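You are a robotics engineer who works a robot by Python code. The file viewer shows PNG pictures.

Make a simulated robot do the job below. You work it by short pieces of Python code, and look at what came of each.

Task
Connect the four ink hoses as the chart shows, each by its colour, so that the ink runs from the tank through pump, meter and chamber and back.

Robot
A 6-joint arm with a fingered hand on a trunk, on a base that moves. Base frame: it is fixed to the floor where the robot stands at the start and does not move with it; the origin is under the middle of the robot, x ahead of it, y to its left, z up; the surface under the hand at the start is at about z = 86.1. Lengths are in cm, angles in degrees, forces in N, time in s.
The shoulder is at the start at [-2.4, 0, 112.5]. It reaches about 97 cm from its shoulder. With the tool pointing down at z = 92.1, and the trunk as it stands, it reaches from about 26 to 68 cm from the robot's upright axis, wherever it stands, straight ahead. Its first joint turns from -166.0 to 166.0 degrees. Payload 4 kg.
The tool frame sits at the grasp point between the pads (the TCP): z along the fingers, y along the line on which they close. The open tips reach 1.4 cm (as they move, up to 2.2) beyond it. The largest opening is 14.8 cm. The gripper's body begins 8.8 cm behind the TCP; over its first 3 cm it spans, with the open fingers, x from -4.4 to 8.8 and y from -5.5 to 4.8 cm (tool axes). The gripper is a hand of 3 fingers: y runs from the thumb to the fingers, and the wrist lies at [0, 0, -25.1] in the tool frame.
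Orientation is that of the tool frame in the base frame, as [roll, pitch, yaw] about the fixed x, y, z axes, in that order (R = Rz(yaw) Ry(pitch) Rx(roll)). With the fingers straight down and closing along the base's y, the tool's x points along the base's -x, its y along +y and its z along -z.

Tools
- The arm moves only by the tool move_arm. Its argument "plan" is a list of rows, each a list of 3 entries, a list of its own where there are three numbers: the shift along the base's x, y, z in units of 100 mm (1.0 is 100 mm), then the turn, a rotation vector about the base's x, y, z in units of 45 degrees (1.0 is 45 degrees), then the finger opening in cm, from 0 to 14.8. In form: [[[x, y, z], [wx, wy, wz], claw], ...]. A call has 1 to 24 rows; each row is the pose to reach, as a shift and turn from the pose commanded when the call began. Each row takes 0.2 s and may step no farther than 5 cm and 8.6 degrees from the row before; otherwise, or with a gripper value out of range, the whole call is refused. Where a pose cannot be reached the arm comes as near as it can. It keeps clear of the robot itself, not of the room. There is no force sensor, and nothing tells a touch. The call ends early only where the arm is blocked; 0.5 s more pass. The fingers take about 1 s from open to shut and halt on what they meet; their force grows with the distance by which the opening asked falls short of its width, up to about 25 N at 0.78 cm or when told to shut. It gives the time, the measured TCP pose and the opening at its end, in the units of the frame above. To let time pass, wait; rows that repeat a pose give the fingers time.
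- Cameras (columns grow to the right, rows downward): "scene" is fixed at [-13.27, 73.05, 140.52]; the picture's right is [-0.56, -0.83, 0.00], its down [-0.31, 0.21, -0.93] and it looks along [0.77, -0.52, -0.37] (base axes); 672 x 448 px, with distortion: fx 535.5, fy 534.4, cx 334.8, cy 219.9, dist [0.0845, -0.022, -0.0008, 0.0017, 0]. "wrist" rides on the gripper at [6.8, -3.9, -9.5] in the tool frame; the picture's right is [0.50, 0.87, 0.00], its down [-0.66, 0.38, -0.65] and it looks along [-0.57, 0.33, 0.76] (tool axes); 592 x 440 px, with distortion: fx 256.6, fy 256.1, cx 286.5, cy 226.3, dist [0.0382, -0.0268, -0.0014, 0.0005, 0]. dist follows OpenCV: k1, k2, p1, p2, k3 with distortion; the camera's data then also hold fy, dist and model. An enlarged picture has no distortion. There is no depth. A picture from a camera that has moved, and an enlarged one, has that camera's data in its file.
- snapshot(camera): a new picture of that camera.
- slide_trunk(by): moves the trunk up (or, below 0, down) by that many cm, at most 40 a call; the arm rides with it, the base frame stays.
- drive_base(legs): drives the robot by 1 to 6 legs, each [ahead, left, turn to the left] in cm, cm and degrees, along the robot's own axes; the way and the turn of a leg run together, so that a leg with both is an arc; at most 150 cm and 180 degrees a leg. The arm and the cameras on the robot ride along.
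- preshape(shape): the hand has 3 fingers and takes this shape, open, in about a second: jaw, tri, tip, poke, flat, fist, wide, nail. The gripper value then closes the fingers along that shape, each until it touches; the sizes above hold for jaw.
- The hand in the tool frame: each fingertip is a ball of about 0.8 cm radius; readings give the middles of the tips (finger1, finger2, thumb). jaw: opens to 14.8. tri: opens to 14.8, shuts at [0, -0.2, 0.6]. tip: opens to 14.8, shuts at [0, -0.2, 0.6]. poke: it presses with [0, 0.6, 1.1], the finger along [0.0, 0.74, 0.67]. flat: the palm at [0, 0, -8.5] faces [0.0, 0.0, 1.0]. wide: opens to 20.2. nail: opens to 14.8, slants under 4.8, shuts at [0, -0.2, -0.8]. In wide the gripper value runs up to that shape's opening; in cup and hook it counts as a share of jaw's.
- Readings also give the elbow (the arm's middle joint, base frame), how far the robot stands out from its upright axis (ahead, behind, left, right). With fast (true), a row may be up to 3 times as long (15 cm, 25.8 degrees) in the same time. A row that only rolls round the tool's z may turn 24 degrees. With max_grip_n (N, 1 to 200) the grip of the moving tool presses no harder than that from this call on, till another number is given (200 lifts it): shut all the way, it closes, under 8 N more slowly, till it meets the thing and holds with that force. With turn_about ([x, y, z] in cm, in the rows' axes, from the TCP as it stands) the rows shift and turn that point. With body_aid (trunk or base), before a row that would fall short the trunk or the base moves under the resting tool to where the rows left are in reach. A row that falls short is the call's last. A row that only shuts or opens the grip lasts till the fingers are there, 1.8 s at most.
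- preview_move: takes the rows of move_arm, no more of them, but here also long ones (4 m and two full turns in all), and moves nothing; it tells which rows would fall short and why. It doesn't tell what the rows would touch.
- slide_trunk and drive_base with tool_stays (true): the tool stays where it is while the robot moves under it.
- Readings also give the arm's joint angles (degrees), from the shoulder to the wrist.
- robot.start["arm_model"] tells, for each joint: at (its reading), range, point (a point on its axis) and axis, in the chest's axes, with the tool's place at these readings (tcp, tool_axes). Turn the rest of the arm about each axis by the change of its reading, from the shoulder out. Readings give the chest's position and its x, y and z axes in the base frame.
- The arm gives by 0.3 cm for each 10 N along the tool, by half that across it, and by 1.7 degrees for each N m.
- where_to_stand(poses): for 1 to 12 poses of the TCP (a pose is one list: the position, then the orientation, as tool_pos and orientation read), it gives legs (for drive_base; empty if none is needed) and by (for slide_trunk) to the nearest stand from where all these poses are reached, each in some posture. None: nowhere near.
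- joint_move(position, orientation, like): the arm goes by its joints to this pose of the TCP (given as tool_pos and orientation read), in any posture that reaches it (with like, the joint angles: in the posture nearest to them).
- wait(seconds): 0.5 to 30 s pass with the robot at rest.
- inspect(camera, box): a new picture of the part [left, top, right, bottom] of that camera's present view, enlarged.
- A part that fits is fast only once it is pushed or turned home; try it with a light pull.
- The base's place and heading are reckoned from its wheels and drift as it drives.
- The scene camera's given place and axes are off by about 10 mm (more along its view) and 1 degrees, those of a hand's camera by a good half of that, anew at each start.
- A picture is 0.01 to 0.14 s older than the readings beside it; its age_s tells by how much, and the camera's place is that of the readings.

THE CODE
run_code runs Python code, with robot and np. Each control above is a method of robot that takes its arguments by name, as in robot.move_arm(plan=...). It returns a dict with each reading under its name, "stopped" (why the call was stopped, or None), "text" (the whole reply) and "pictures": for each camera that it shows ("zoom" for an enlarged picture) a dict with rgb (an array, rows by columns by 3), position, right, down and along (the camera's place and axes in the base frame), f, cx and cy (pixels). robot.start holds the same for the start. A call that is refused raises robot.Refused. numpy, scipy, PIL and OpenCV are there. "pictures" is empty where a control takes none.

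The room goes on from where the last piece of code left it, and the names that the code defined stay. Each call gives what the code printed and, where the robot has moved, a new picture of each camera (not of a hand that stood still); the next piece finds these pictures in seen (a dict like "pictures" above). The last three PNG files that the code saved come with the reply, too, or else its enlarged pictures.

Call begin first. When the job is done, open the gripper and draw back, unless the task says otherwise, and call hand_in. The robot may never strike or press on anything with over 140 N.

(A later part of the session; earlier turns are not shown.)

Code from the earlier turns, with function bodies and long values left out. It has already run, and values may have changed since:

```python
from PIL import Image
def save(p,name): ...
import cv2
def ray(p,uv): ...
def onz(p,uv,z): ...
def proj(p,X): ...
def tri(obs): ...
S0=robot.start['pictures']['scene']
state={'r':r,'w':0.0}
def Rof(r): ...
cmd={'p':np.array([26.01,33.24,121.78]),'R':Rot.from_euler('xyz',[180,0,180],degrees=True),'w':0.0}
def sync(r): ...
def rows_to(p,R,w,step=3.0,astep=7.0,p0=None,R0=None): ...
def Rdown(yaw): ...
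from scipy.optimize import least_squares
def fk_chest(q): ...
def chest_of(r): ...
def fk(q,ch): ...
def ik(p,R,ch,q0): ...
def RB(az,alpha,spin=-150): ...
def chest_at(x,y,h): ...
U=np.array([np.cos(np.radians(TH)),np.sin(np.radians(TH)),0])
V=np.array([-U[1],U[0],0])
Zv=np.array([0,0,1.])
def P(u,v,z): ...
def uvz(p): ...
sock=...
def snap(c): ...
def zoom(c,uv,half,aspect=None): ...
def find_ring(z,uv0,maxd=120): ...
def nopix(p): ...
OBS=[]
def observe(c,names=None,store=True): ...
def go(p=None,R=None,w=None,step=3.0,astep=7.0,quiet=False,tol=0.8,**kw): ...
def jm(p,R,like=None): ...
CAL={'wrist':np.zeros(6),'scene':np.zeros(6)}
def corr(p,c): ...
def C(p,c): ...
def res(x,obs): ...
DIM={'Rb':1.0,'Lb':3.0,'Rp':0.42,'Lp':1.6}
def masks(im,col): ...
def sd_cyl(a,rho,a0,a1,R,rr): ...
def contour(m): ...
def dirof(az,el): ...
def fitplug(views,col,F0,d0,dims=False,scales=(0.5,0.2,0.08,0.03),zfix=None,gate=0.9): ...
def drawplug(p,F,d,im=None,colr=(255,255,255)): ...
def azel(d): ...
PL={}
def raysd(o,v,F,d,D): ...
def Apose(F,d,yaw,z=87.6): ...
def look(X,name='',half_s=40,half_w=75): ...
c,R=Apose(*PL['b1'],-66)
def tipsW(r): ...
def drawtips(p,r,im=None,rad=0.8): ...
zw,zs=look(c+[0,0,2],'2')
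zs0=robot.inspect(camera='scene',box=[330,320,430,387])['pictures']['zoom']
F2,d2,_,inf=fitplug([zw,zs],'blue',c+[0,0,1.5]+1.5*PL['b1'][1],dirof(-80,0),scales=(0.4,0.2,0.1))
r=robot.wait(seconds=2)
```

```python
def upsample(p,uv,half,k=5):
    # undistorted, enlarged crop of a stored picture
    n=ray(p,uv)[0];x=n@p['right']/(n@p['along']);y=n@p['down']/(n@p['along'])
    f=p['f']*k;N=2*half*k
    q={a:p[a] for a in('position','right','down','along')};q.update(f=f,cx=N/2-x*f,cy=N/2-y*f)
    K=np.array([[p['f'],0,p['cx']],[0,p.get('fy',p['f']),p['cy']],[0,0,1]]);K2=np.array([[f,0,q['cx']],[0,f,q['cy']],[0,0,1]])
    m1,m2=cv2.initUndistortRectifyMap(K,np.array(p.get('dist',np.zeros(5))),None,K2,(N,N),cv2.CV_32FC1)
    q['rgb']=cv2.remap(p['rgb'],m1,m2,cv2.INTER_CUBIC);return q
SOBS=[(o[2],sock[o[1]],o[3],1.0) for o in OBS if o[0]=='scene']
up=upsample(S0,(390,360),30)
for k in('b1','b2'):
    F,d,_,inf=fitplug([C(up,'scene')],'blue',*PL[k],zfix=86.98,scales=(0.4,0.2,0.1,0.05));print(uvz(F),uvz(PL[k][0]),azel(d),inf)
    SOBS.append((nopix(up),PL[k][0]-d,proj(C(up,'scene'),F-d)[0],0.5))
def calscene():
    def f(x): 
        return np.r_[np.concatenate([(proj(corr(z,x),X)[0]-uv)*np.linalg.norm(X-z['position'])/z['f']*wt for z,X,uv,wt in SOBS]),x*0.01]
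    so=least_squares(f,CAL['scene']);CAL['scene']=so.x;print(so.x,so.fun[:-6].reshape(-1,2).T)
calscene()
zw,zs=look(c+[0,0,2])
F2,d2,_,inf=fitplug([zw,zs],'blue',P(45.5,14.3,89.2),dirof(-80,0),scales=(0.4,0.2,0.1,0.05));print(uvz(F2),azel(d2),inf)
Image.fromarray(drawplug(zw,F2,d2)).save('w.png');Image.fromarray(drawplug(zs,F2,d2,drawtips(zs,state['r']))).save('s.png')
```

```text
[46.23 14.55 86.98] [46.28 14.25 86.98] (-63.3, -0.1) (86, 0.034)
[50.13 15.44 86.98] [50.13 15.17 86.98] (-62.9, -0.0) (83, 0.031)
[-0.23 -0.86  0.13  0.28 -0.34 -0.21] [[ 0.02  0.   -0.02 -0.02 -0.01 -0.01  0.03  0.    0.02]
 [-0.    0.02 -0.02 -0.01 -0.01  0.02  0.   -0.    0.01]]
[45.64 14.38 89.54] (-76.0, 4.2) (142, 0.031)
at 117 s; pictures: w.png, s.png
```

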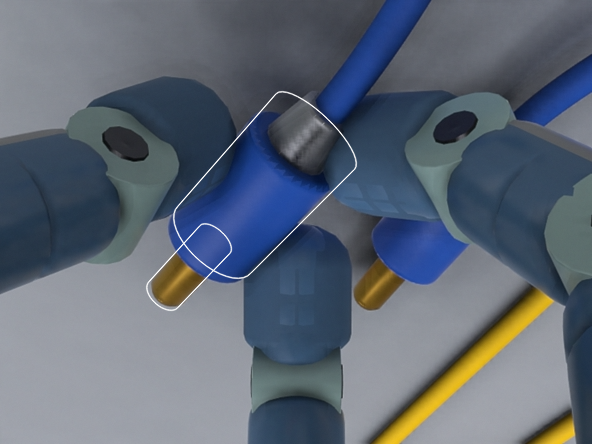

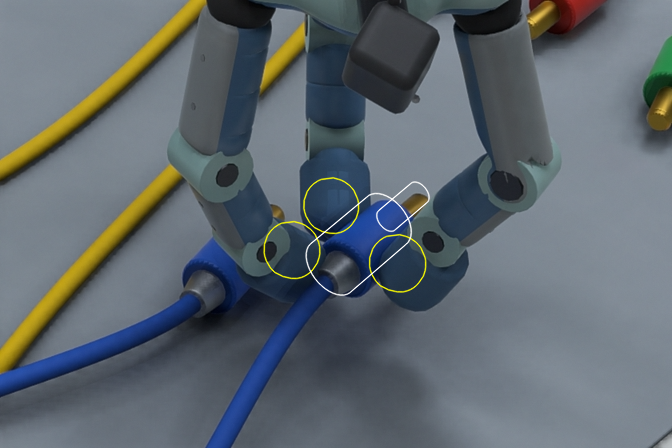

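```python
def showmask(p,col):
    im=p['rgb'].copy();m,br=masks(im,col)
    for mm,cc in((m,(255,0,255)),(br,(0,255,255))):
        for x,y in contour(mm): im[int(round(y)),int(round(x))]=cc
    return im
for p,n in((zw,'w'),(zs,'s')):
    F3,d3,_,inf=fitplug([p],'blue',P(45.7,14.1,89.0),dirof(-76,0),scales=(0.2,0.1,0.05,0.03));print(uvz(F3),azel(d3),inf)
    Image.fromarray(drawplug(p,F3,d3,showmask(p,'blue'))).save(n+'.png')
F3,d3,_,inf=fitplug([zw,zs],'blue',P(45.7,14.1,89.0),dirof(-76,0),scales=(0.1,0.05,0.03));print(uvz(F3),azel(d3),inf)
```

```text
[45.05 15.47 91.1 ] (-73.4, -8.7) (105, 0.032)
[ 35.96  26.93 100.16] (-94.1, -2.0) (83, 0.03)
[46.04 13.51 88.7 ] (-73.2, -1.4) (200, 0.027)
at 117 s; pictures: w.png, s.png
```

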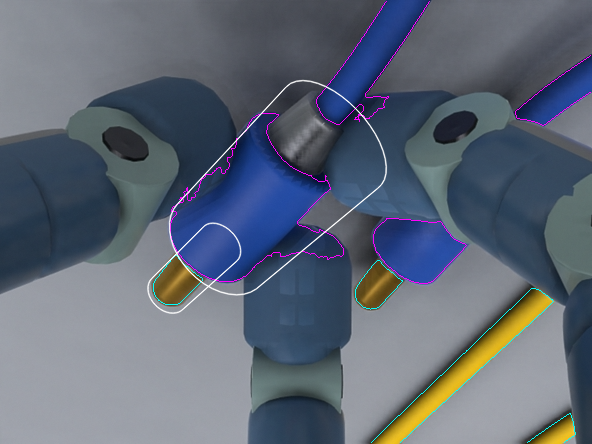

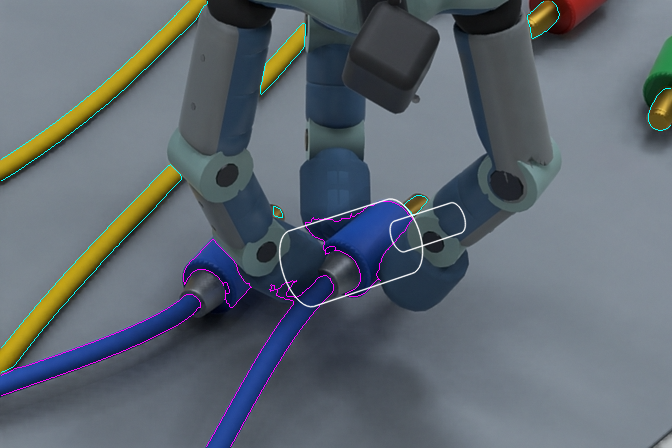

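```python
hsv=cv2.cvtColor(zw['rgb'],cv2.COLOR_RGB2HSV)
for xy in[(230,220),(200,260),(300,200),(280,245),(300,300),(200,180),(375,105),(260,120),(180,285),(100,380),(250,60)]: print(xy,hsv[xy[1],xy[0]],end='; ')
print()
def masks(im,col):
    hsv=cv2.cvtColor(cv2.GaussianBlur(im,(3,3),0),cv2.COLOR_RGB2HSV).astype(int);H,S,Vv=hsv[...,0],hsv[...,1],hsv[...,2]
    br=(H>10)&(H<30)&(S>90)&(Vv>30)
    if col=='blue': m=(H>108)&(H<122)&(S>135)&(Vv>50)&((im[...,2].astype(int)-im[...,1])>38)
    if col=='red': m=((H<7)|(H>170))&(S>110)&(Vv>40)
    if col=='green': m=(H>55)&(H<84)&(S>110)&(Vv>30)
    if col=='yellow': m=br
    return m,br
def fingermask(im):
    hsv=cv2.cvtColor(cv2.GaussianBlur(im,(5,5),0),cv2.COLOR_RGB2HSV).astype(int);H,S,Vv=hsv[...,0],hsv[...,1],hsv[...,2]
    m=((H>96)&(H<111)&(S>75)&((im[...,2].astype(int)-im[...,1])<40)).astype(np.uint8)
    m=cv2.morphologyEx(m,cv2.MORPH_OPEN,np.ones((7,7),np.uint8))
    return cv2.dilate(m,np.ones((9,9),np.uint8))>0
def fitplug(views,col,F0,d0,scales=(0.2,0.1,0.05,0.03),zfix=None,gate=0.9,prior=0.02):
    F=np.array(F0,float);d=np.array(d0,float);d/=np.linalg.norm(d);D=DIM
    data=[]
    for p in views:
        m,br=masks(p['rgb'],col);fm=fingermask(p['rgb'])
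        for kind,mm in ([(2,m)] if col=='yellow' else [(0,m),(1,br)]):
            c=contour(mm)
            if len(c):
                c=c[~fm[np.round(c[:,1]).astype(int),np.round(c[:,0]).astype(int)]]
                dist=np.linalg.norm(F-p['position']); stp=max(1,int(p['f']/dist*0.12)); c=c[::stp]
                if len(c): data.append((np.repeat(p['position'][None],len(c),0),ray(p,c),np.full(len(c),kind)))
    o=np.concatenate([x[0] for x in data]);v=np.concatenate([x[1] for x in data]);kind=np.concatenate([x[2] for x in data])
    d00=np.linalg.norm(F-o,axis=1)
    def rs(F,d,k):
        b,pn=raysd(o[k],v[k],F,d,D); kk=kind[k]
        return np.where(kk==0,b,np.where(kk==1,pn,np.minimum(b,pn)))*d00[k]/np.linalg.norm(F-o[k],axis=1)
    for sc in scales:
        k=np.abs(rs(F,d,np.arange(len(o))))<min(gate,sc*4)
        e1=np.cross(d,[0.1,0.2,1]);e1/=np.linalg.norm(e1);e2=np.cross(d,e1)
        def unpack(x):
            dd=d+e1*x[3]/3+e2*x[4]/3;dd/=np.linalg.norm(dd)
            return F+x[:3],dd
        def f(x):
            a=unpack(x);r_=rs(*a,k); r_=np.sign(r_)*sc*np.sqrt(np.log1p((r_/sc)**2))
            ex=[] if zfix is None else [(a[0][2]-zfix)*5,a[1][2]*10]
            return np.r_[r_,x*prior,ex]
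        sol=least_squares(f,np.zeros(5),max_nfev=25,jac=lambda x:np.stack([(f(x+e*0.006)-f(x-e*0.006))/0.012 for e in np.eye(len(x))],1))
        F,d=unpack(sol.x)
    r_=rs(F,d,np.arange(len(o)));inl=np.abs(r_)<0.06
    return F,d,(int(inl.sum()),round(float(np.sqrt((r_[inl]**2).mean())),3))
for vs in([zw],[zw,zs]):
    F3,d3,inf=fitplug(vs,'blue',P(45.7,14.1,89.0),dirof(-76,0));print(uvz(F3),azel(d3),inf)
Image.fromarray(drawplug(zw,F3,d3,showmask(zw,'blue'))).save('a.png')
tgt=c+U*-7.5+V*-2
go(tgt+[0,0,2.0],step=1.5)
r=go(tgt+[0,0,0.35],step=0.6); print(r['fingertips'])
r=go(w=4.8); r=go(tgt+[0,0,6],step=1.5)
zw,zs=look(tgt)
```

```text
(230, 220) [113 151 159]; (200, 260) [113 148 160]; (300, 200) [111 194 160]; (280, 245) [109 155  56]; (300, 300) [106 120 100]; (200, 180) [108 135  87]; (375, 105) [108 145  67]; (260, 120) [112 188  84]; (180, 285) [ 20 184 119]; (100, 380) [110  18 166]; (250, 60) [111  36  92]; 
[45.35 14.77 90.21] (-74.1, -5.4) (84, 0.024)
[46.06 13.47 88.66] (-73.6, -1.3) (195, 0.023)
at uvz [38.88 13.76 89.61] err [-0.03  0.1   0.01] rot err [-0.19 -0.04 -0.  ] w 2.32 q [-2.5, 22.8, 0.0, 120.7, -1.0, 28.9, -10.0]
at uvz [39.05 13.76 87.89] err [ 0.14  0.1  -0.06] rot err [-0.22  0.05  0.1 ] w 2.32 q [-2.5, 25.1, 0.0, 120.6, -1.1, 26.8, -9.8]
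[[1.17, 0.82, 0.51], [-1.42, 0.77, 0.45], [0.01, -2.01, 0.51]]
at uvz [39.03 13.76 87.93] err [ 0.12  0.1  -0.02] rot err [-0.22  0.05 -0.  ] w 4.83 q [-2.5, 25.1, 0.0, 120.6, -1.1, 26.8, -9.9]
at uvz [38.75 13.7  93.53] err [-0.17  0.03 -0.07] rot err [-0.22  0.05 -0.  ] w 4.86 q [-2.5, 17.7, 0.0, 120.0, -0.9, 34.8, -10.1]
at 121 s; pictures: scene, wrist, a.png, w.png, s.png
```

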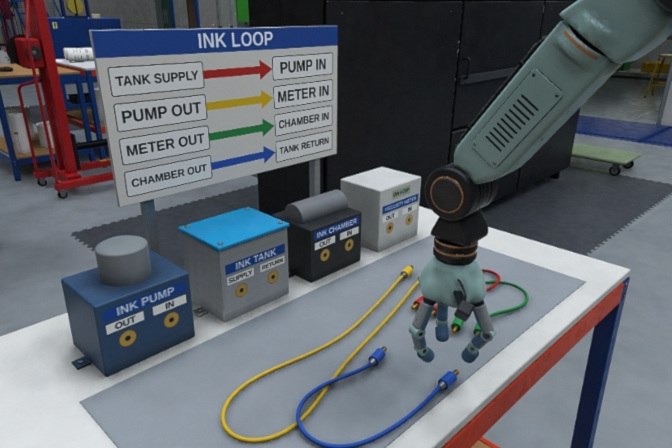

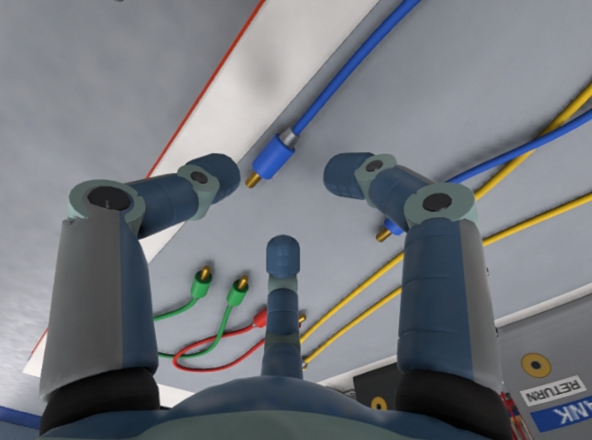

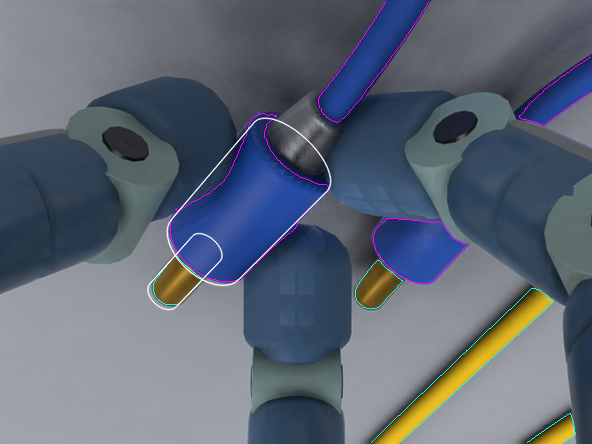

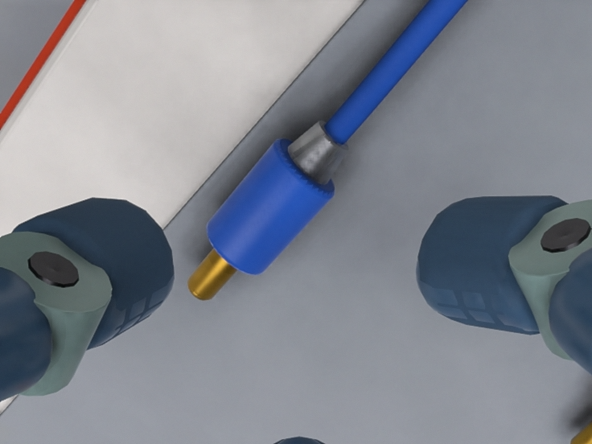

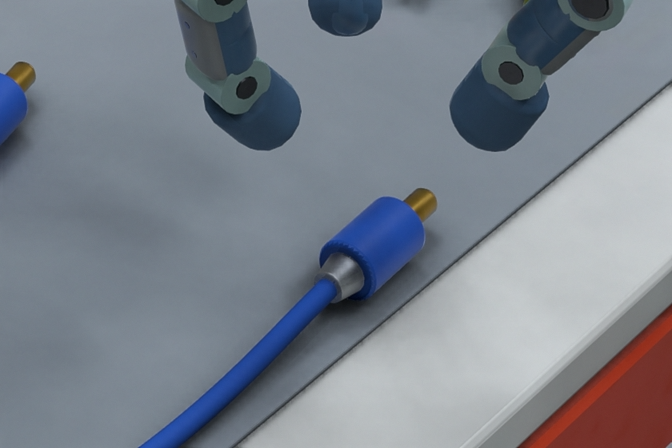

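```python
F,d,inf=fitplug([zw,zs],'blue',onz(zw,(237,250),86.98)[0],dirof(-72,0),scales=(0.4,0.2,0.1,0.05));print(uvz(F),azel(d),inf)
for v_ in(zw,zs):
    F_,d_,inf=fitplug([v_],'blue',F,d,zfix=86.98);print(uvz(F_),azel(d_),inf)
PL['b1']=(F,d)
def ikall(p,R,ch=None):
    ch=chest_of(state['r']) if ch is None else ch
    out=[]
    wr=np.array(p)-25.1*R.apply([0,0,1]);loc=ch[1].T@(wr-ch[0]);a=-np.degrees(np.arctan2(loc[1],loc[0]-3))
    for q5 in(-120,0,120):
      for q6 in(-60,60):
        for q7 in(-100,100):
            q,e=ik(np.array(p),R,ch,[a,40,0,90,q5,q6,q7])
            if e<0.05 and not any(np.abs(q-o).max()<2 for o in out): out.append(q)
    return out
def Bpose(F,d,alpha=50,spin=-150,X=-1.9,h=1.1,rr=2.0):
    az=azel(d)[0];dh=dirof(az,0);a=np.radians(alpha);R=RB(az,alpha,spin)
    c=F+dh*X;c[2]=86.1+h
    c=c+0.5*rr*(dh*np.cos(a)+Zv*np.sin(a))-0.55*R.apply([0,0,1])
    return c,R
for spin in(-150,90):
    c,R=Bpose(F,d,spin=spin);print(spin,uvz(c),ikall(c,R))
```

```text
[38.61 11.51 86.59] (-79.3, 8.8) (306, 0.024)
[38.5  11.83 86.98] (-76.4, 0.1) (233, 0.017)
[38.31 11.67 86.98] (-76.1, 0.0) (234, 0.021)
-150 [38.62 13.19 88.32] [array([ -25.68,   40.75,    0.  ,  110.64,  -53.85,   64.11, -140.32]), array([-25.67,  40.75,   0.  , 110.62, 126.15, -64.12,  39.66])]
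90 [38.62 13.19 88.32] [array([-25.68,  40.75,   0.  , 110.62, -53.85,  64.12, -20.33]), array([-25.67,  40.76,   0.  , 110.6 , 126.15, -64.12, 159.65])]
at 121 s; pictures: none, as the robot has not moved
```

```python
F=P(38.4,11.75,86.98);d=dirof(-76.2,0);PL['b1']=(F,d)
c,R=Bpose(F,d)
go(P(42,14,106))
q=[x for x in ikall(P(42,14,106),R) if x[5]<0][0];print(q)
jm(P(42,14,106),R,q)
r=go(c+[0,0,6],w=4.0); r=go(c+[0,0,2.5],step=1.5); print(r['fingertips'])
zw,zs=look(F-d)
```

```text
at uvz [ 42.01  14.04 106.04] err [0.01 0.04 0.04] rot err [-0.22  0.05 -0.  ] w 4.86 q [-2.8, 9.6, 0.0, 107.1, -0.6, 55.8, -10.2]
[-26.53  22.41   0.   104.96 130.95 -78.43  18.97]
jm at [ 42.01  14.04 106.01] err [0.01 0.04 0.01] [-0.07 -0.27 -0.  ] [-26.5, 22.5, 0.0, 104.8, 130.8, -78.4, 19.1] None
at uvz [38.28 13.54 94.41] err [-0.04  0.11  0.09] rot err [-0.07 -0.27 -0.  ] w 3.89 q [-27.1, 32.0, 0.0, 114.2, 126.4, -66.9, 34.9]
at uvz [38.27 13.52 90.77] err [-0.05  0.09 -0.05] rot err [-0.07 -0.27 -0.1 ] w 3.89 q [-26.8, 36.6, 0.0, 113.6, 124.8, -64.4, 38.4]
[[2.38, 1.38, 0.68], [-2.46, 1.4, 0.64], [0.01, -2.76, 0.57]]
at 129 s; pictures: scene, wrist, w.png, s.png
```

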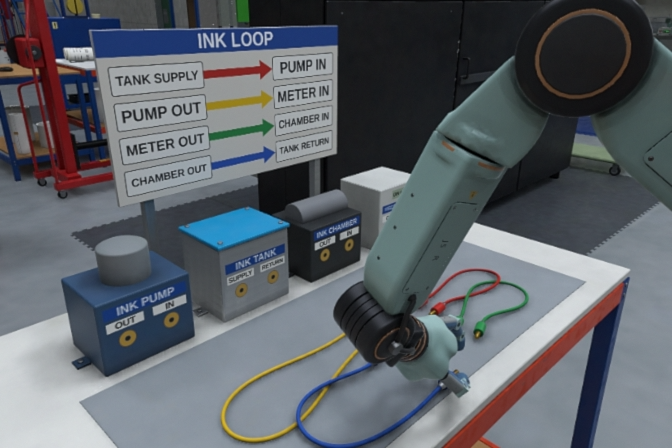

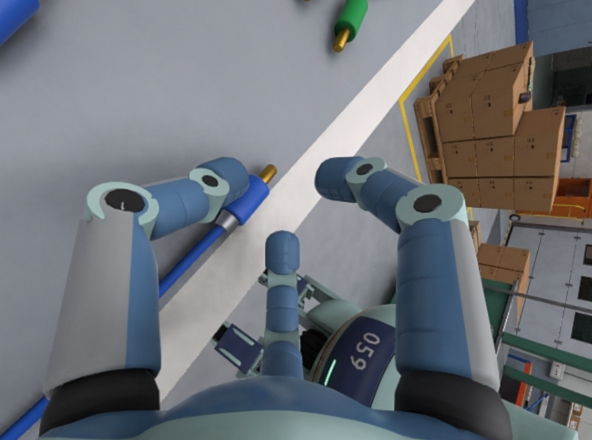

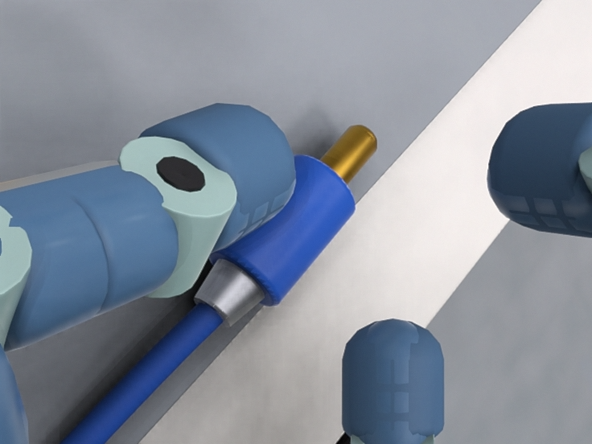

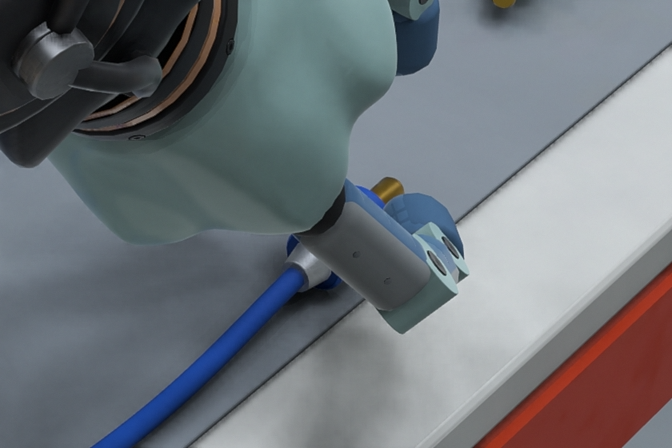

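```python
def relplug(r,F,d):
    dh=dirof(azel(d)[0],0);l=np.cross(Zv,dh);T=tipsW(r)-F
    return np.stack([T@dh,T@l,T[:,2]],1)
F_,d_,inf=fitplug([zw],'blue',F,d,zfix=86.98);print(uvz(F_),azel(d_),inf); print(relplug(r,F_,d_))
r=go(w=3.4); print(relplug(r,F_,d_))
r=go(c+[0,0,0.8],step=0.8); print(relplug(r,F_,d_))
r=go(c+[0,0,0.35],step=0.8); print(relplug(r,F_,d_),r['fingertips'])
zw,zs=look(F-d)
```

```text
[38.51 11.69 86.98] (-76.2, 0.1) (150, 0.011)
[[ 0.45 -0.17  5.46]
 [-2.27 -2.59  2.27]
 [-2.27  2.25  2.38]]
at uvz [38.28 13.52 90.77] err [-0.03  0.1  -0.05] rot err [ 0.  -0.2 -0. ] w 3.53 q [-26.8, 36.6, 0.0, 113.6, 124.8, -64.3, 38.3]
[[ 0.14 -0.1   5.34]
 [-2.13 -2.3   2.56]
 [-2.16  1.94  2.41]]
at uvz [38.37 13.51 89.11] err [ 0.05  0.08 -0.01] rot err [-0.07 -0.27 -0.  ] w 3.54 q [-26.7, 38.9, 0.0, 113.1, 124.0, -63.4, 39.9]
[[ 0.15 -0.02  3.68]
 [-2.27 -2.22  0.77]
 [-2.14  2.03  0.75]]
at uvz [38.38 13.55 88.72] err [0.06 0.12 0.05] rot err [ 0.  -0.2 -0. ] w 3.54 q [-26.7, 39.6, 0.0, 112.8, 123.8, -63.1, 40.3]
[[ 0.12 -0.    3.29]
 [-2.31 -2.21  0.39]
 [-2.18  2.04  0.36]] [[2.15, 1.19, 0.52], [-2.23, 1.22, 0.52], [-0.06, -2.43, 0.65]]
at 131 s; pictures: scene, wrist, w.png, s.png
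```

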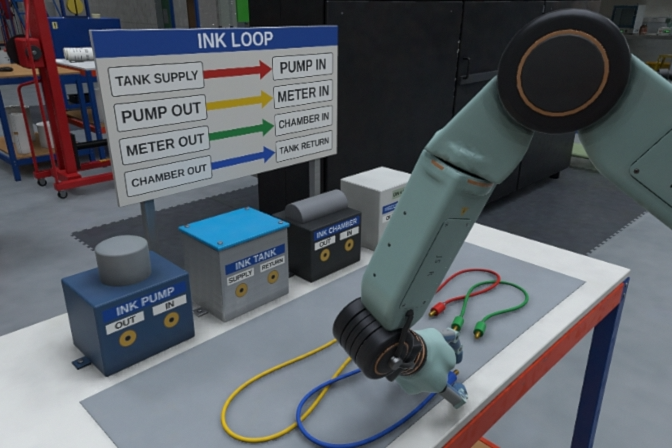

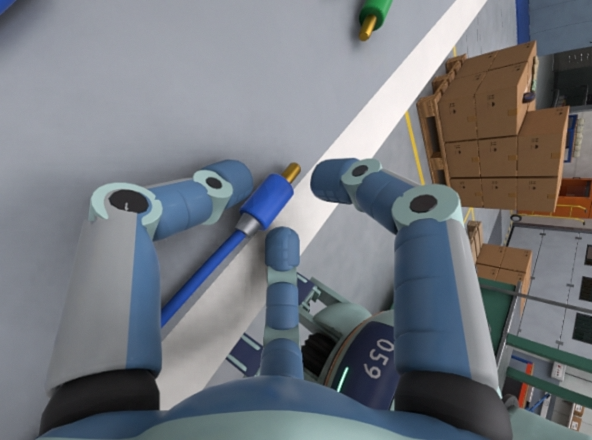

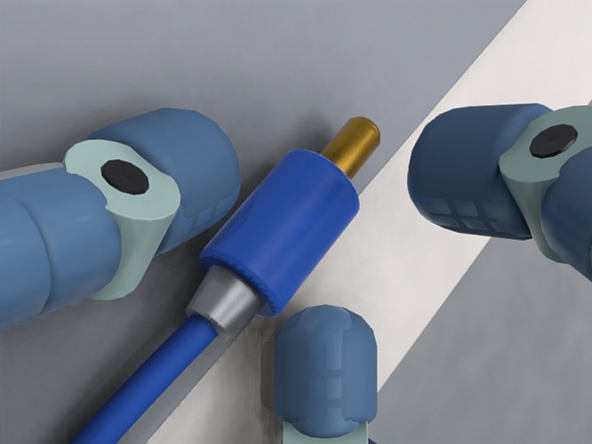

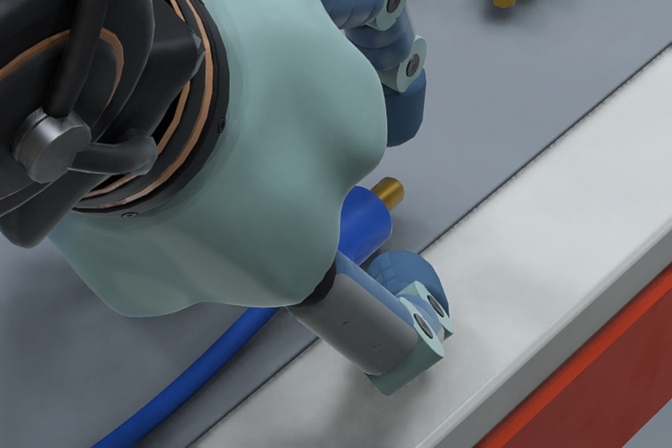

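```python
dh=dirof(-76.2,0)
r=go(c+dh*0.15+[0,0,0.1],step=0.8); print(relplug(r,F_,d_),r['fingertips'])
r=go(c+dh*0.15+[0,0,-0.15],w=2.7); r=go(); print(relplug(r,F_,d_),r['fingertips'])
r=go(w=0,max_grip_n=10); r=robot.wait(seconds=1); print(r['width'],relplug(r,F_,d_),r['fingertips'])
zw,zs=look(F-d)
```

```text
at uvz [38.4  13.26 88.45] err [ 0.08 -0.02  0.03] rot err [ 0.  -0.2 -0. ] w 3.54 q [-26.5, 39.8, 0.0, 112.9, 123.5, -62.8, 40.5]
[[ 0.41  0.01  3.02]
 [-2.02 -2.2   0.12]
 [-1.88  2.05  0.09]] [[2.15, 1.19, 0.52], [-2.23, 1.22, 0.52], [-0.06, -2.43, 0.65]]
at uvz [38.38 13.26 88.33] err [ 0.05 -0.02  0.16] rot err [-0.09 -0.39 -0.04] w 3.05 q [-26.4, 40.2, 0.0, 112.9, 123.3, -62.6, 40.9]
at uvz [38.39 13.27 88.34] err [ 0.06 -0.01  0.17] rot err [ 0.  -0.2 -0. ] w 2.6 q [-26.4, 40.2, 0.0, 112.8, 123.3, -62.6, 40.8]
[[-0.4  -0.02  2.25]
 [-1.84 -1.45  0.52]
 [-1.73  1.42  0.35]] [[1.27, 0.69, 0.33], [-1.4, 0.81, 0.34], [-0.02, -1.7, 0.54]]
at uvz [38.38 13.25 88.34] err [ 0.06 -0.03  0.17] rot err [-0.07 -0.27 -0.  ] w 2.36 q [-26.4, 40.2, 0.0, 112.8, 123.3, -62.6, 40.8]
2.14 [[-0.8  -0.12  2.02]
 [-1.7  -1.46  0.57]
 [-1.77  1.45  0.39]] [[0.84, 0.56, 0.16], [-1.29, 0.88, 0.4], [0.0, -1.73, 0.47]]
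at 135 s; pictures: scene, wrist, w.png, s.png
```

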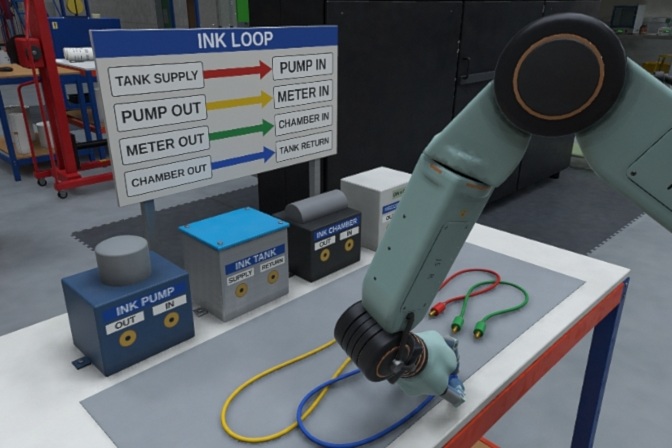

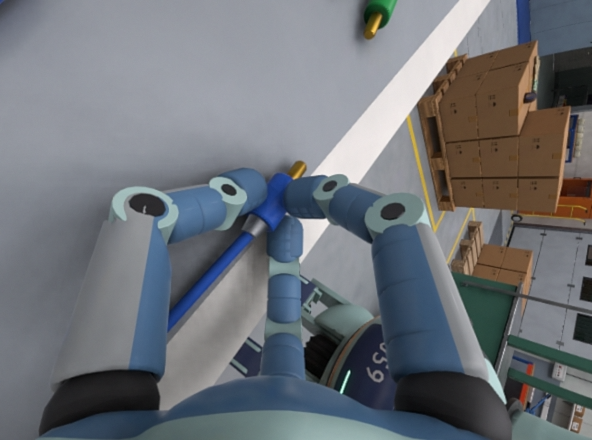

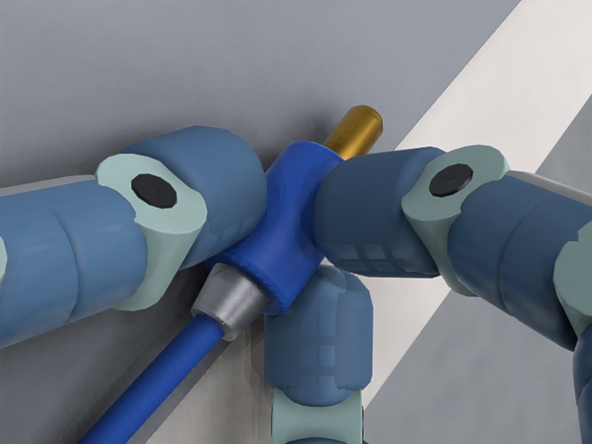

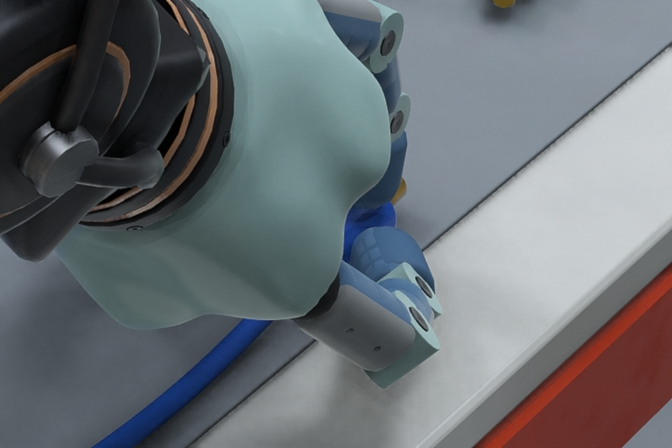

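```python
r=go(cmd['p']+[0,0,4],step=0.7); r=robot.wait(seconds=1.5); print(r['width'],r['fingertips'])
zw,zs=look(F-d+[0,0,4])
```

```text
at uvz [38.21 13.25 92.17] err [-0.11 -0.02  0.  ] rot err [ 0.  -0.2 -0. ] w 1.85 q [-26.7, 34.7, 0.0, 114.2, 125.3, -65.1, 37.1]
1.72 [[0.96, 0.6, 0.25], [-1.21, 0.88, 0.49], [0.0, -1.67, 0.55]]
at 138 s; pictures: scene, wrist, w.png, s.png
```

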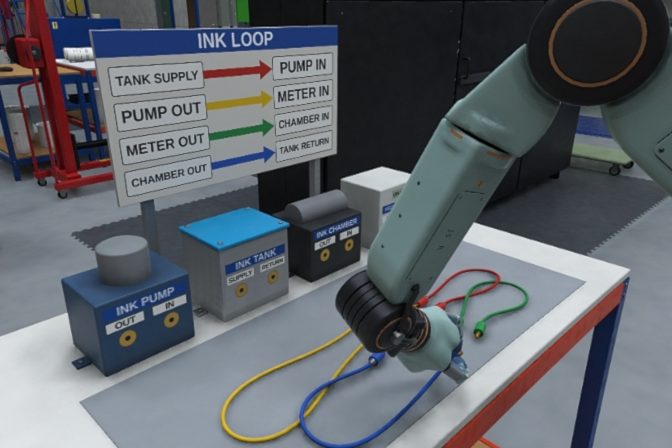

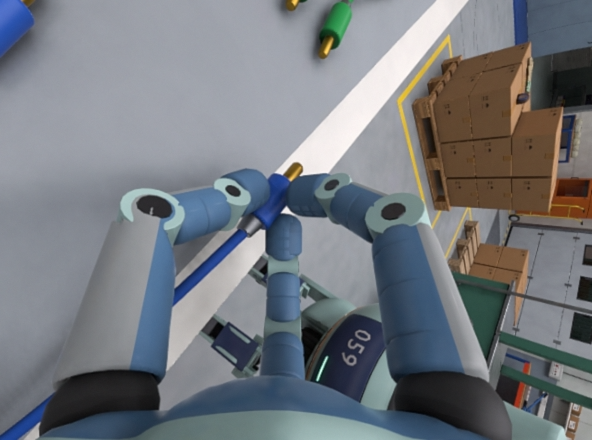

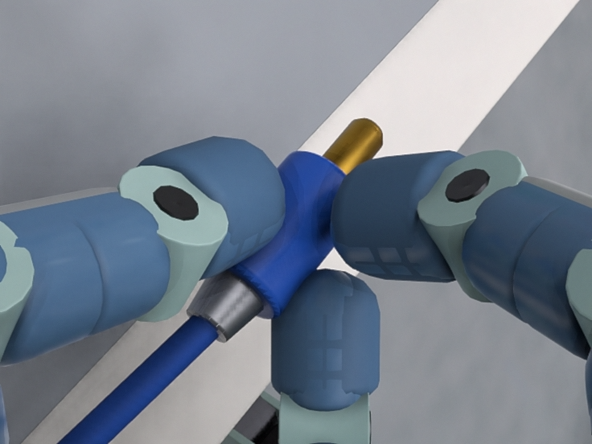

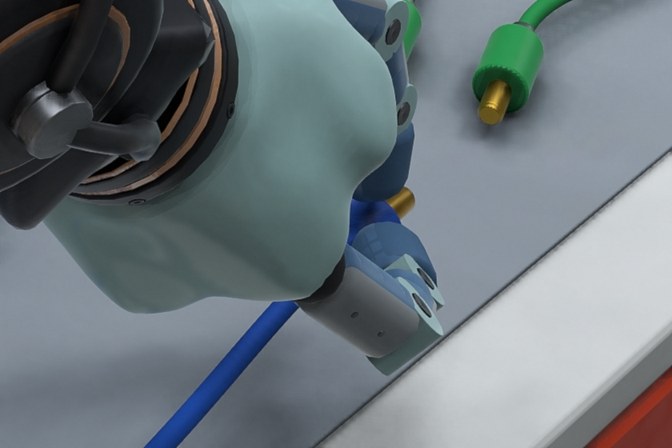

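```python
def intool(r,F,d): Ri=Rof(r).inv(); return Ri.apply(F-np.array(r['tool_pos'])),Ri.apply(d)
F3,d3,inf=fitplug([zw,zs],'blue',F+[0,0,4.1],d,scales=(0.3,0.15,0.08,0.04));print(uvz(F3),azel(d3),inf,intool(r,F3,d3))
Image.fromarray(drawplug(zw,F3,d3,showmask(zw,'blue'))).save('a.png')
r=go(cmd['p']-[0,0,3],step=1)
r=go(w=0,max_grip_n=20); r=robot.wait(seconds=3); print(r['width'],r['fingertips'])
zw,zs=look(F-d+[0,0,1])
F3,d3,inf=fitplug([zw,zs],'blue',F3-[0,0,3],d3,scales=(0.3,0.15,0.08,0.04));print(uvz(F3),azel(d3),inf,intool(r,F3,d3))
```

```text
[38.04 10.98 90.2 ] (-65.0, 16.4) (106, 0.026) (array([-0.2 ,  0.25,  3.  ]), array([0.8 , 0.25, 0.54]))
at uvz [38.32 13.37 89.24] err [-0.01  0.1   0.07] rot err [-0.07 -0.27 -0.  ] w 1.72 q [-26.5, 38.9, 0.0, 113.1, 123.9, -63.3, 39.9]
at uvz [38.31 13.38 89.26] err [-0.02  0.1   0.09] rot err [-0.07 -0.27 -0.  ] w 1.48 q [-26.5, 38.8, 0.0, 113.2, 123.9, -63.2, 39.9]
1.48 [[0.27, 0.1, 0.08], [-1.13, 0.78, 0.5], [-0.04, -1.43, 0.54]]
[38.35 11.15 87.36] (-71.5, 4.7) (135, 0.022) (array([-0.05,  0.05,  2.93]), array([0.65, 0.28, 0.71]))
at 143 s; pictures: scene, wrist, a.png, w.png, s.png
```

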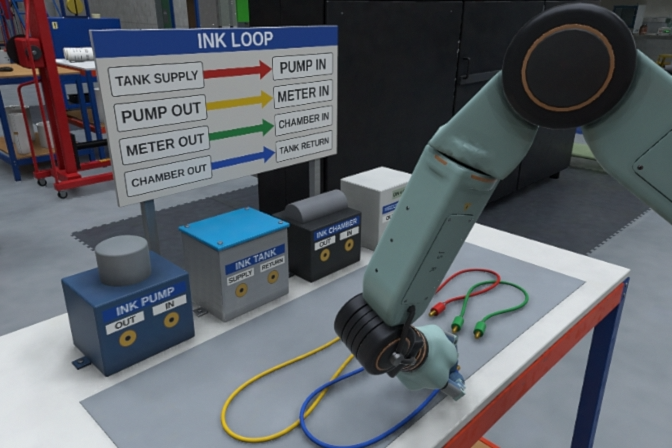

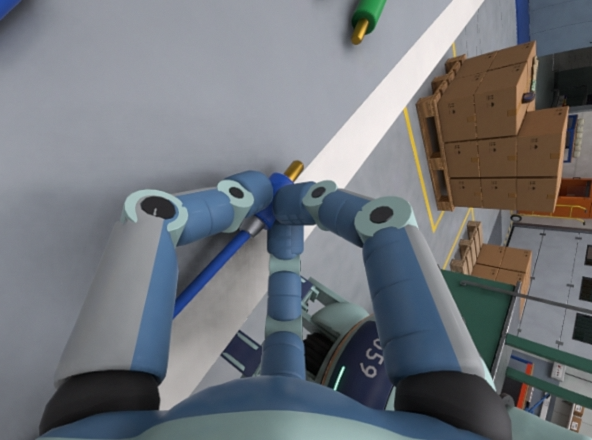

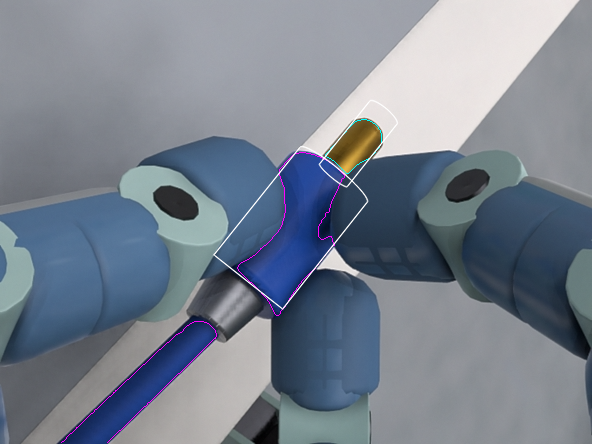

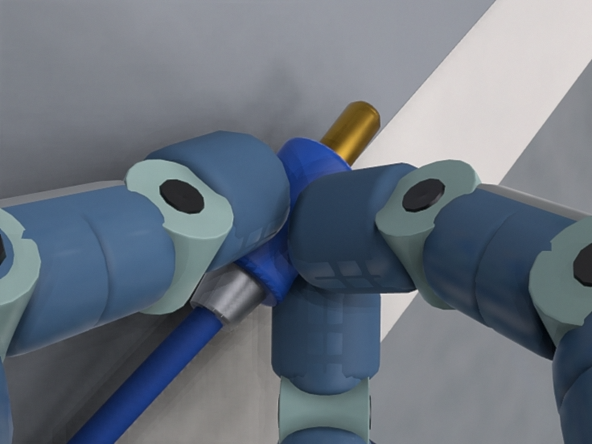

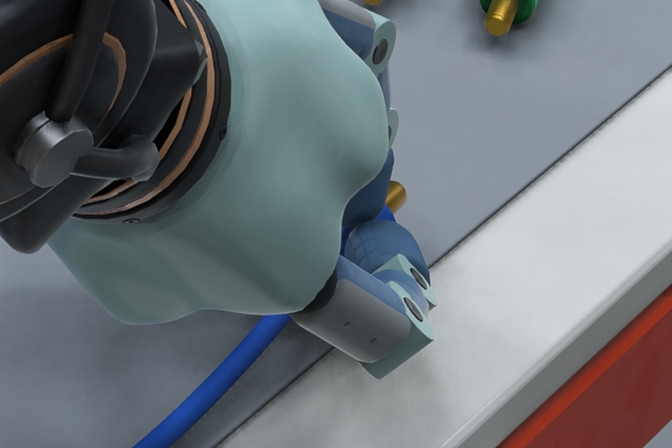

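```python
r=go(cmd['p']-[0,0,0.5],step=1)
r=go(w=3.6); r=go(); 
r=go(cmd['p']+[0,0,3],step=1)
r=go(cmd['p']+[0,0,14],w=5)
q=ikall(P(55,-6,104),Rdown(-19)); print(q)
q=[x for x in q if abs(x[4])<90][0]
jm(P(55,-6,104),Rdown(-19),q)
r=go(w=14.8); r=go()
print(robot.where_to_stand(poses=[list(map(float,P(66,-11,87.7)))+list(map(float,Rdown(-60).as_euler('xyz',degrees=True)))])['text'])
```

```text
at uvz [38.35 13.25 88.6 ] err [ 0.03 -0.03 -0.07] rot err [ 0.  -0.2 -0. ] w 1.48 q [-26.4, 39.6, 0.0, 113.0, 123.5, -62.9, 40.4]
at uvz [38.37 13.24 88.61] err [ 0.05 -0.04 -0.06] rot err [ 0.  -0.2 -0. ] w 3.76 q [-26.4, 39.6, 0.0, 113.0, 123.5, -62.8, 40.4]
at uvz [38.37 13.24 88.61] err [ 0.05 -0.04 -0.06] rot err [ 0.  -0.2 -0. ] w 3.76 q [-26.4, 39.6, 0.0, 113.0, 123.5, -62.8, 40.4]
at uvz [38.33 13.23 91.74] err [ 0.   -0.05  0.07] rot err [-0.02 -0.32  0.06] w 3.76 q [-26.6, 35.4, 0.0, 114.1, 125.0, -64.7, 37.6]
at uvz [ 38.42  13.38 105.82] err [0.09 0.1  0.15] rot err [ 0.18 -0.23  0.13] w 5.13 q [-27.7, 18.5, 0.0, 112.5, 130.9, -76.5, 22.6]
[array([ 17.81,  33.84,   0.  ,  70.75,   2.49,  68.23, -78.82])]
jm at [ 54.94  -6.   104.04] err [-0.06 -0.    0.04] [-0.09  0.05  0.2 ] [17.8, 34.0, 0.0, 70.5, 2.3, 68.3, -78.9] None
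at uvz [ 54.97  -5.98 104.03] err [-0.03  0.02  0.03] rot err [-0.09  0.05  0.1 ] w 14.74 q [17.7, 34.0, 0.0, 70.5, 2.3, 68.3, -78.8]
at uvz [ 54.97  -5.98 104.03] err [-0.03  0.02  0.03] rot err [-0.09  0.05  0.1 ] w 14.78 q [17.7, 34.0, 0.0, 70.5, 2.3, 68.3, -78.8]
legs: [[15.0, -7.5, 0.0]]
by: 0.0
at 153 s; pictures: scene, wrist
```

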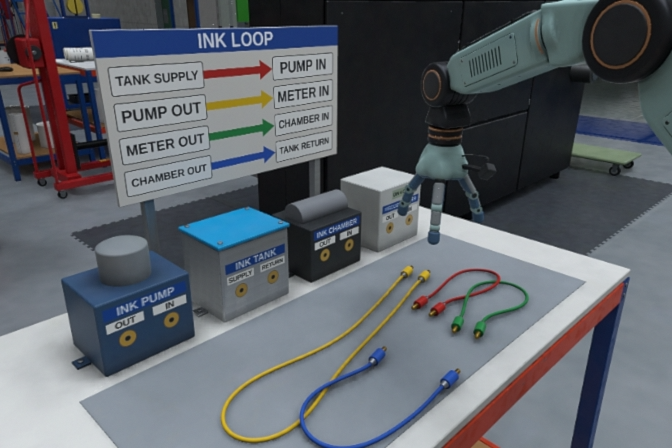

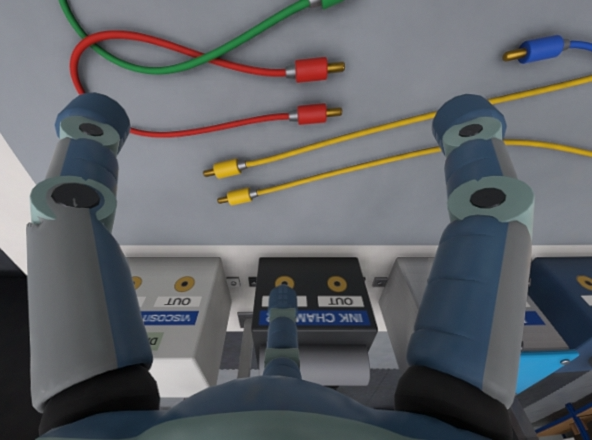

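```python
WV=[]
guess={'y1':('yellow',P(65.3,-13.0,86.98),-62),'y2':('yellow',P(61.8,-14,86.98),-62),'r1':('red',P(55,-1.5,86.98),104),'r2':('red',P(51.5,-2,86.98),104),'g1':('green',P(45.3,0,86.98),128),'g2':('green',P(41.7,-1.3,86.98),128)}
VW={k:[] for k in guess}
for u,v,zz,R in [(58,-11,97,Rdown(-19)),(58,-9,97,Rdown(-80)),(52,-3,97,Rdown(-19)),(44,-2,97,Rdown(-19)),(48,-2,98,Rdown(-90)),(50,-6,98,Rdown(50))]:
    go(P(u,v,zz),R,quiet=True); robot.wait(seconds=0.5)
    w=C(snap('wrist'),'wrist')
    for k,(col,F,az) in guess.items():
        uv=proj(w,F)[0];dist=np.linalg.norm(F-w['position'])
        if 160<uv[0]<410 and 30<uv[1]<290 and dist<30:
            VW[k].append(C(zoom('wrist',uv,50),'wrist'))
go(P(45,-18,110),Rdown(-19),quiet=True)
SV={}
for k,(col,F,az) in guess.items():
    fits=[]
    for p in VW[k]:
        F_,d_,inf=fitplug([p],col,F,dirof(az,0),zfix=86.98,scales=(0.6,0.3,0.15,0.06,0.03),gate=1.5);fits.append((F_,d_,inf));print(k,uvz(F_),azel(d_),inf)
    SV[k]=zoom('scene',proj(C(S0,'scene'),F)[0],37)
    Fm=np.median([x[0] for x in fits],0);dm=np.median([x[1] for x in fits],0);PL[k]=(Fm,dm/np.linalg.norm(dm))
    F_,d_,inf=fitplug([C(SV[k],'scene')],col,*PL[k],zfix=86.98);print('  scene',uvz(F_),azel(d_),inf)
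```

```text
y1 [ 65.79 -12.88  86.98] (-63.9, -0.0) (188, 0.03)
y1 [ 65.78 -12.82  86.98] (-64.0, -0.1) (179, 0.031)
  scene [ 65.78 -12.69  86.98] (-64.3, 0.0) (126, 0.032)
y2 [ 61.94 -13.87  86.98] (-64.1, -0.0) (202, 0.029)
y2 [ 61.9  -13.81  86.98] (-64.2, -0.1) (162, 0.026)
y2 [ 61.98 -13.87  86.98] (-63.8, -0.1) (187, 0.025)
  scene [ 61.88 -13.64  86.98] (-64.4, 0.1) (141, 0.033)
r1 [55.42 -1.79 86.99] (106.4, 0.1) (241, 0.025)
r1 [55.35 -1.77 86.99] (106.1, -0.1) (269, 0.024)
r1 [55.43 -1.72 86.99] (106.3, -0.2) (258, 0.028)
r1 [55.47 -1.84 86.98] (106.2, -0.0) (210, 0.015)
  scene [55.29 -1.73 86.98] (105.8, -0.5) (214, 0.025)
r2 [51.62 -2.13 86.99] (106.3, -0.1) (223, 0.025)
r2 [51.58 -2.12 86.98] (106.3, -0.1) (236, 0.025)
r2 [51.63 -2.08 86.99] (106.4, -0.2) (251, 0.025)
r2 [51.67 -2.17 86.98] (106.3, -0.0) (223, 0.016)
  scene [51.48 -2.11 86.98] (106.1, -0.6) (225, 0.025)
g1 [45.84 -0.55 86.98] (121.2, -0.1) (234, 0.02)
g1 [45.85 -0.55 86.98] (121.3, -0.1) (242, 0.022)
g1 [45.88 -0.61 86.98] (121.1, 0.1) (224, 0.016)
  scene [45.64 -0.47 86.98] (121.1, -0.6) (227, 0.03)
g2 [42.13 -1.92 86.98] (121.0, -0.1) (266, 0.022)
g2 [42.13 -1.92 86.98] (121.1, -0.1) (245, 0.021)
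g2 [42.15 -1.96 86.98] (120.9, 0.1) (244, 0.014)
  scene [41.88 -1.83 86.98] (121.3, -0.6) (245, 0.03)
at 172 s; pictures: scene, wrist, 377_zoom.png, 378_zoom.png, 379_zoom.png
```

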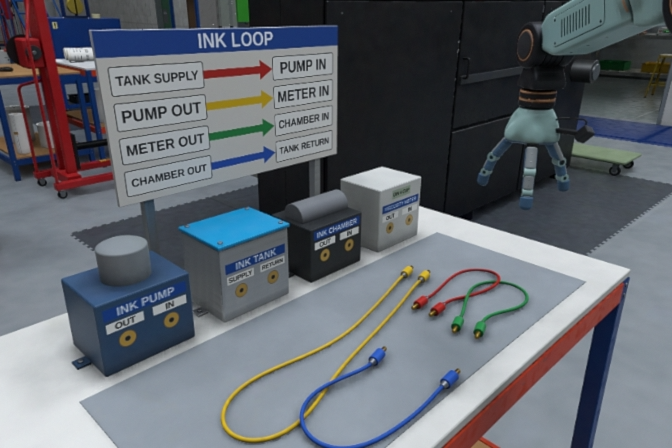

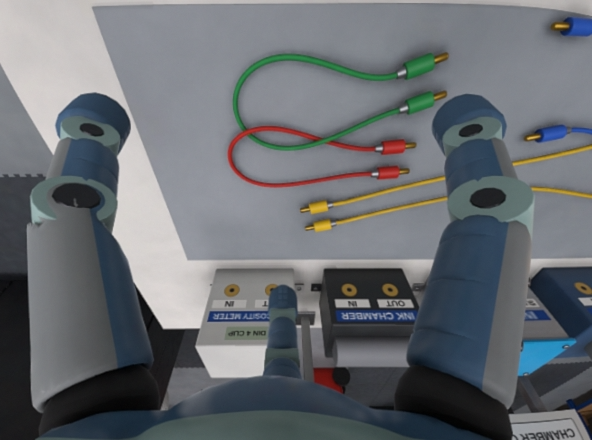

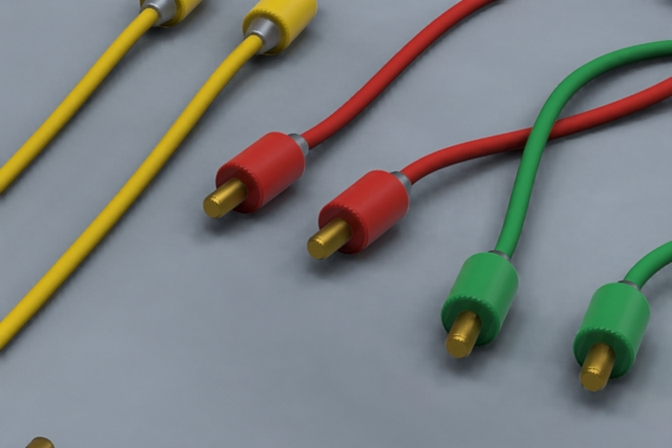

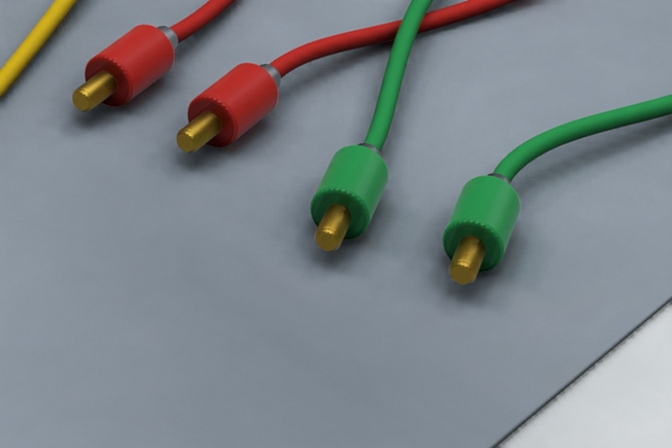

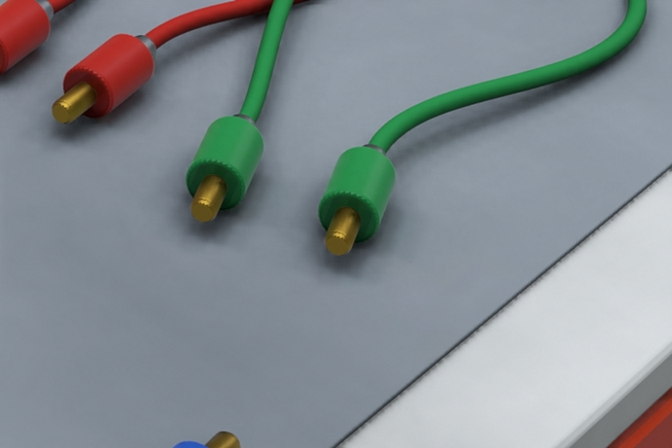

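```python
for k,(col,F,az) in guess.items():
    p=C(SV[k],'scene');F_,d_,inf=fitplug([p],col,*PL[k],zfix=86.98)
    SOBS.append((nopix(SV[k]),PL[k][0]-PL[k][1],proj(p,F_-d_)[0],0.7))
SOBS=[x for x in SOBS if x[3]!=0.5]
calscene()
print(state['r']['text'])
r=robot.slide_trunk(by=-8);sync(r);print(r['text'])
def preview(p,R):
    dp,rv,n=rows_to(p,R,0)
    return robot.preview_move(plan=[[list(map(float,dp/10)),list(map(float,rv/45)),cmd['w']]])['text']
c,R=Apose(*PL['y1'],-64+180);print(uvz(c),ikall(c,R))
```

```text
[-1.13 -0.98  0.43  0.21  0.09 -0.42] [[ 0.    0.    0.   -0.   -0.01 -0.03 -0.03  0.07  0.07 -0.   -0.01 -0.01
  -0.03]
 [ 0.01  0.02 -0.03 -0.02 -0.01  0.02  0.01  0.   -0.02  0.01  0.03 -0.
  -0.01]]
time_s: 172.0
tool_pos: [47.75, -9.13, 110.02]
orientation: [-179.9, 0.0, 160.7]
width: 14.78
shape: tip
fingertips: [[7.07, 4.08, 0.6], [-7.09, 4.11, 0.54], [0.0, -8.17, 0.5]]
joint angles: [33.6, 25.6, 0.0, 76.6, 4.3, 71.7, -94.8]
elbow: [16.55, 4.72, 142.52]
joints allow a turn about the tool's z of: [260.0, -70.0]
trunk travel left (down, up): [-27.5, 4.2]
robot x, y, heading: [-3.26, 11.88, 10.7]
stands out: [55.1, 27.7, 33.7, 38.3]
chest position: [-8.39, 10.7, 113.02]
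chest axes: [[0.9739, 0.1853, -0.1311], [-0.1869, 0.9824, 0.0], [0.1288, 0.0245, 0.9914]]
time_s: 173.5
tool_pos: [47.63, -9.11, 102.0]
orientation: [-179.9, -0.1, 161.1]
width: 14.78
shape: tip
fingertips: [[7.07, 4.08, 0.6], [-7.09, 4.11, 0.54], [0.0, -8.17, 0.5]]
joint angles: [33.6, 24.9, 0.0, 73.1, 5.9, 73.4, -95.1]
elbow: [16.26, 4.65, 133.35]
trunk travel left (down, up): [-19.5, 12.2]
robot x, y, heading: [-3.26, 11.88, 10.7]
stands out: [55.2, 30.9, 33.7, 38.2]
chest position: [-9.71, 10.54, 104.9]
chest axes: [[0.9662, 0.1838, -0.1807], [-0.1869, 0.9824, -0.0001], [0.1775, 0.0339, 0.9835]]
[ 65.   -11.67  87.6 ] []
at 174 s; pictures: scene, wrist
```

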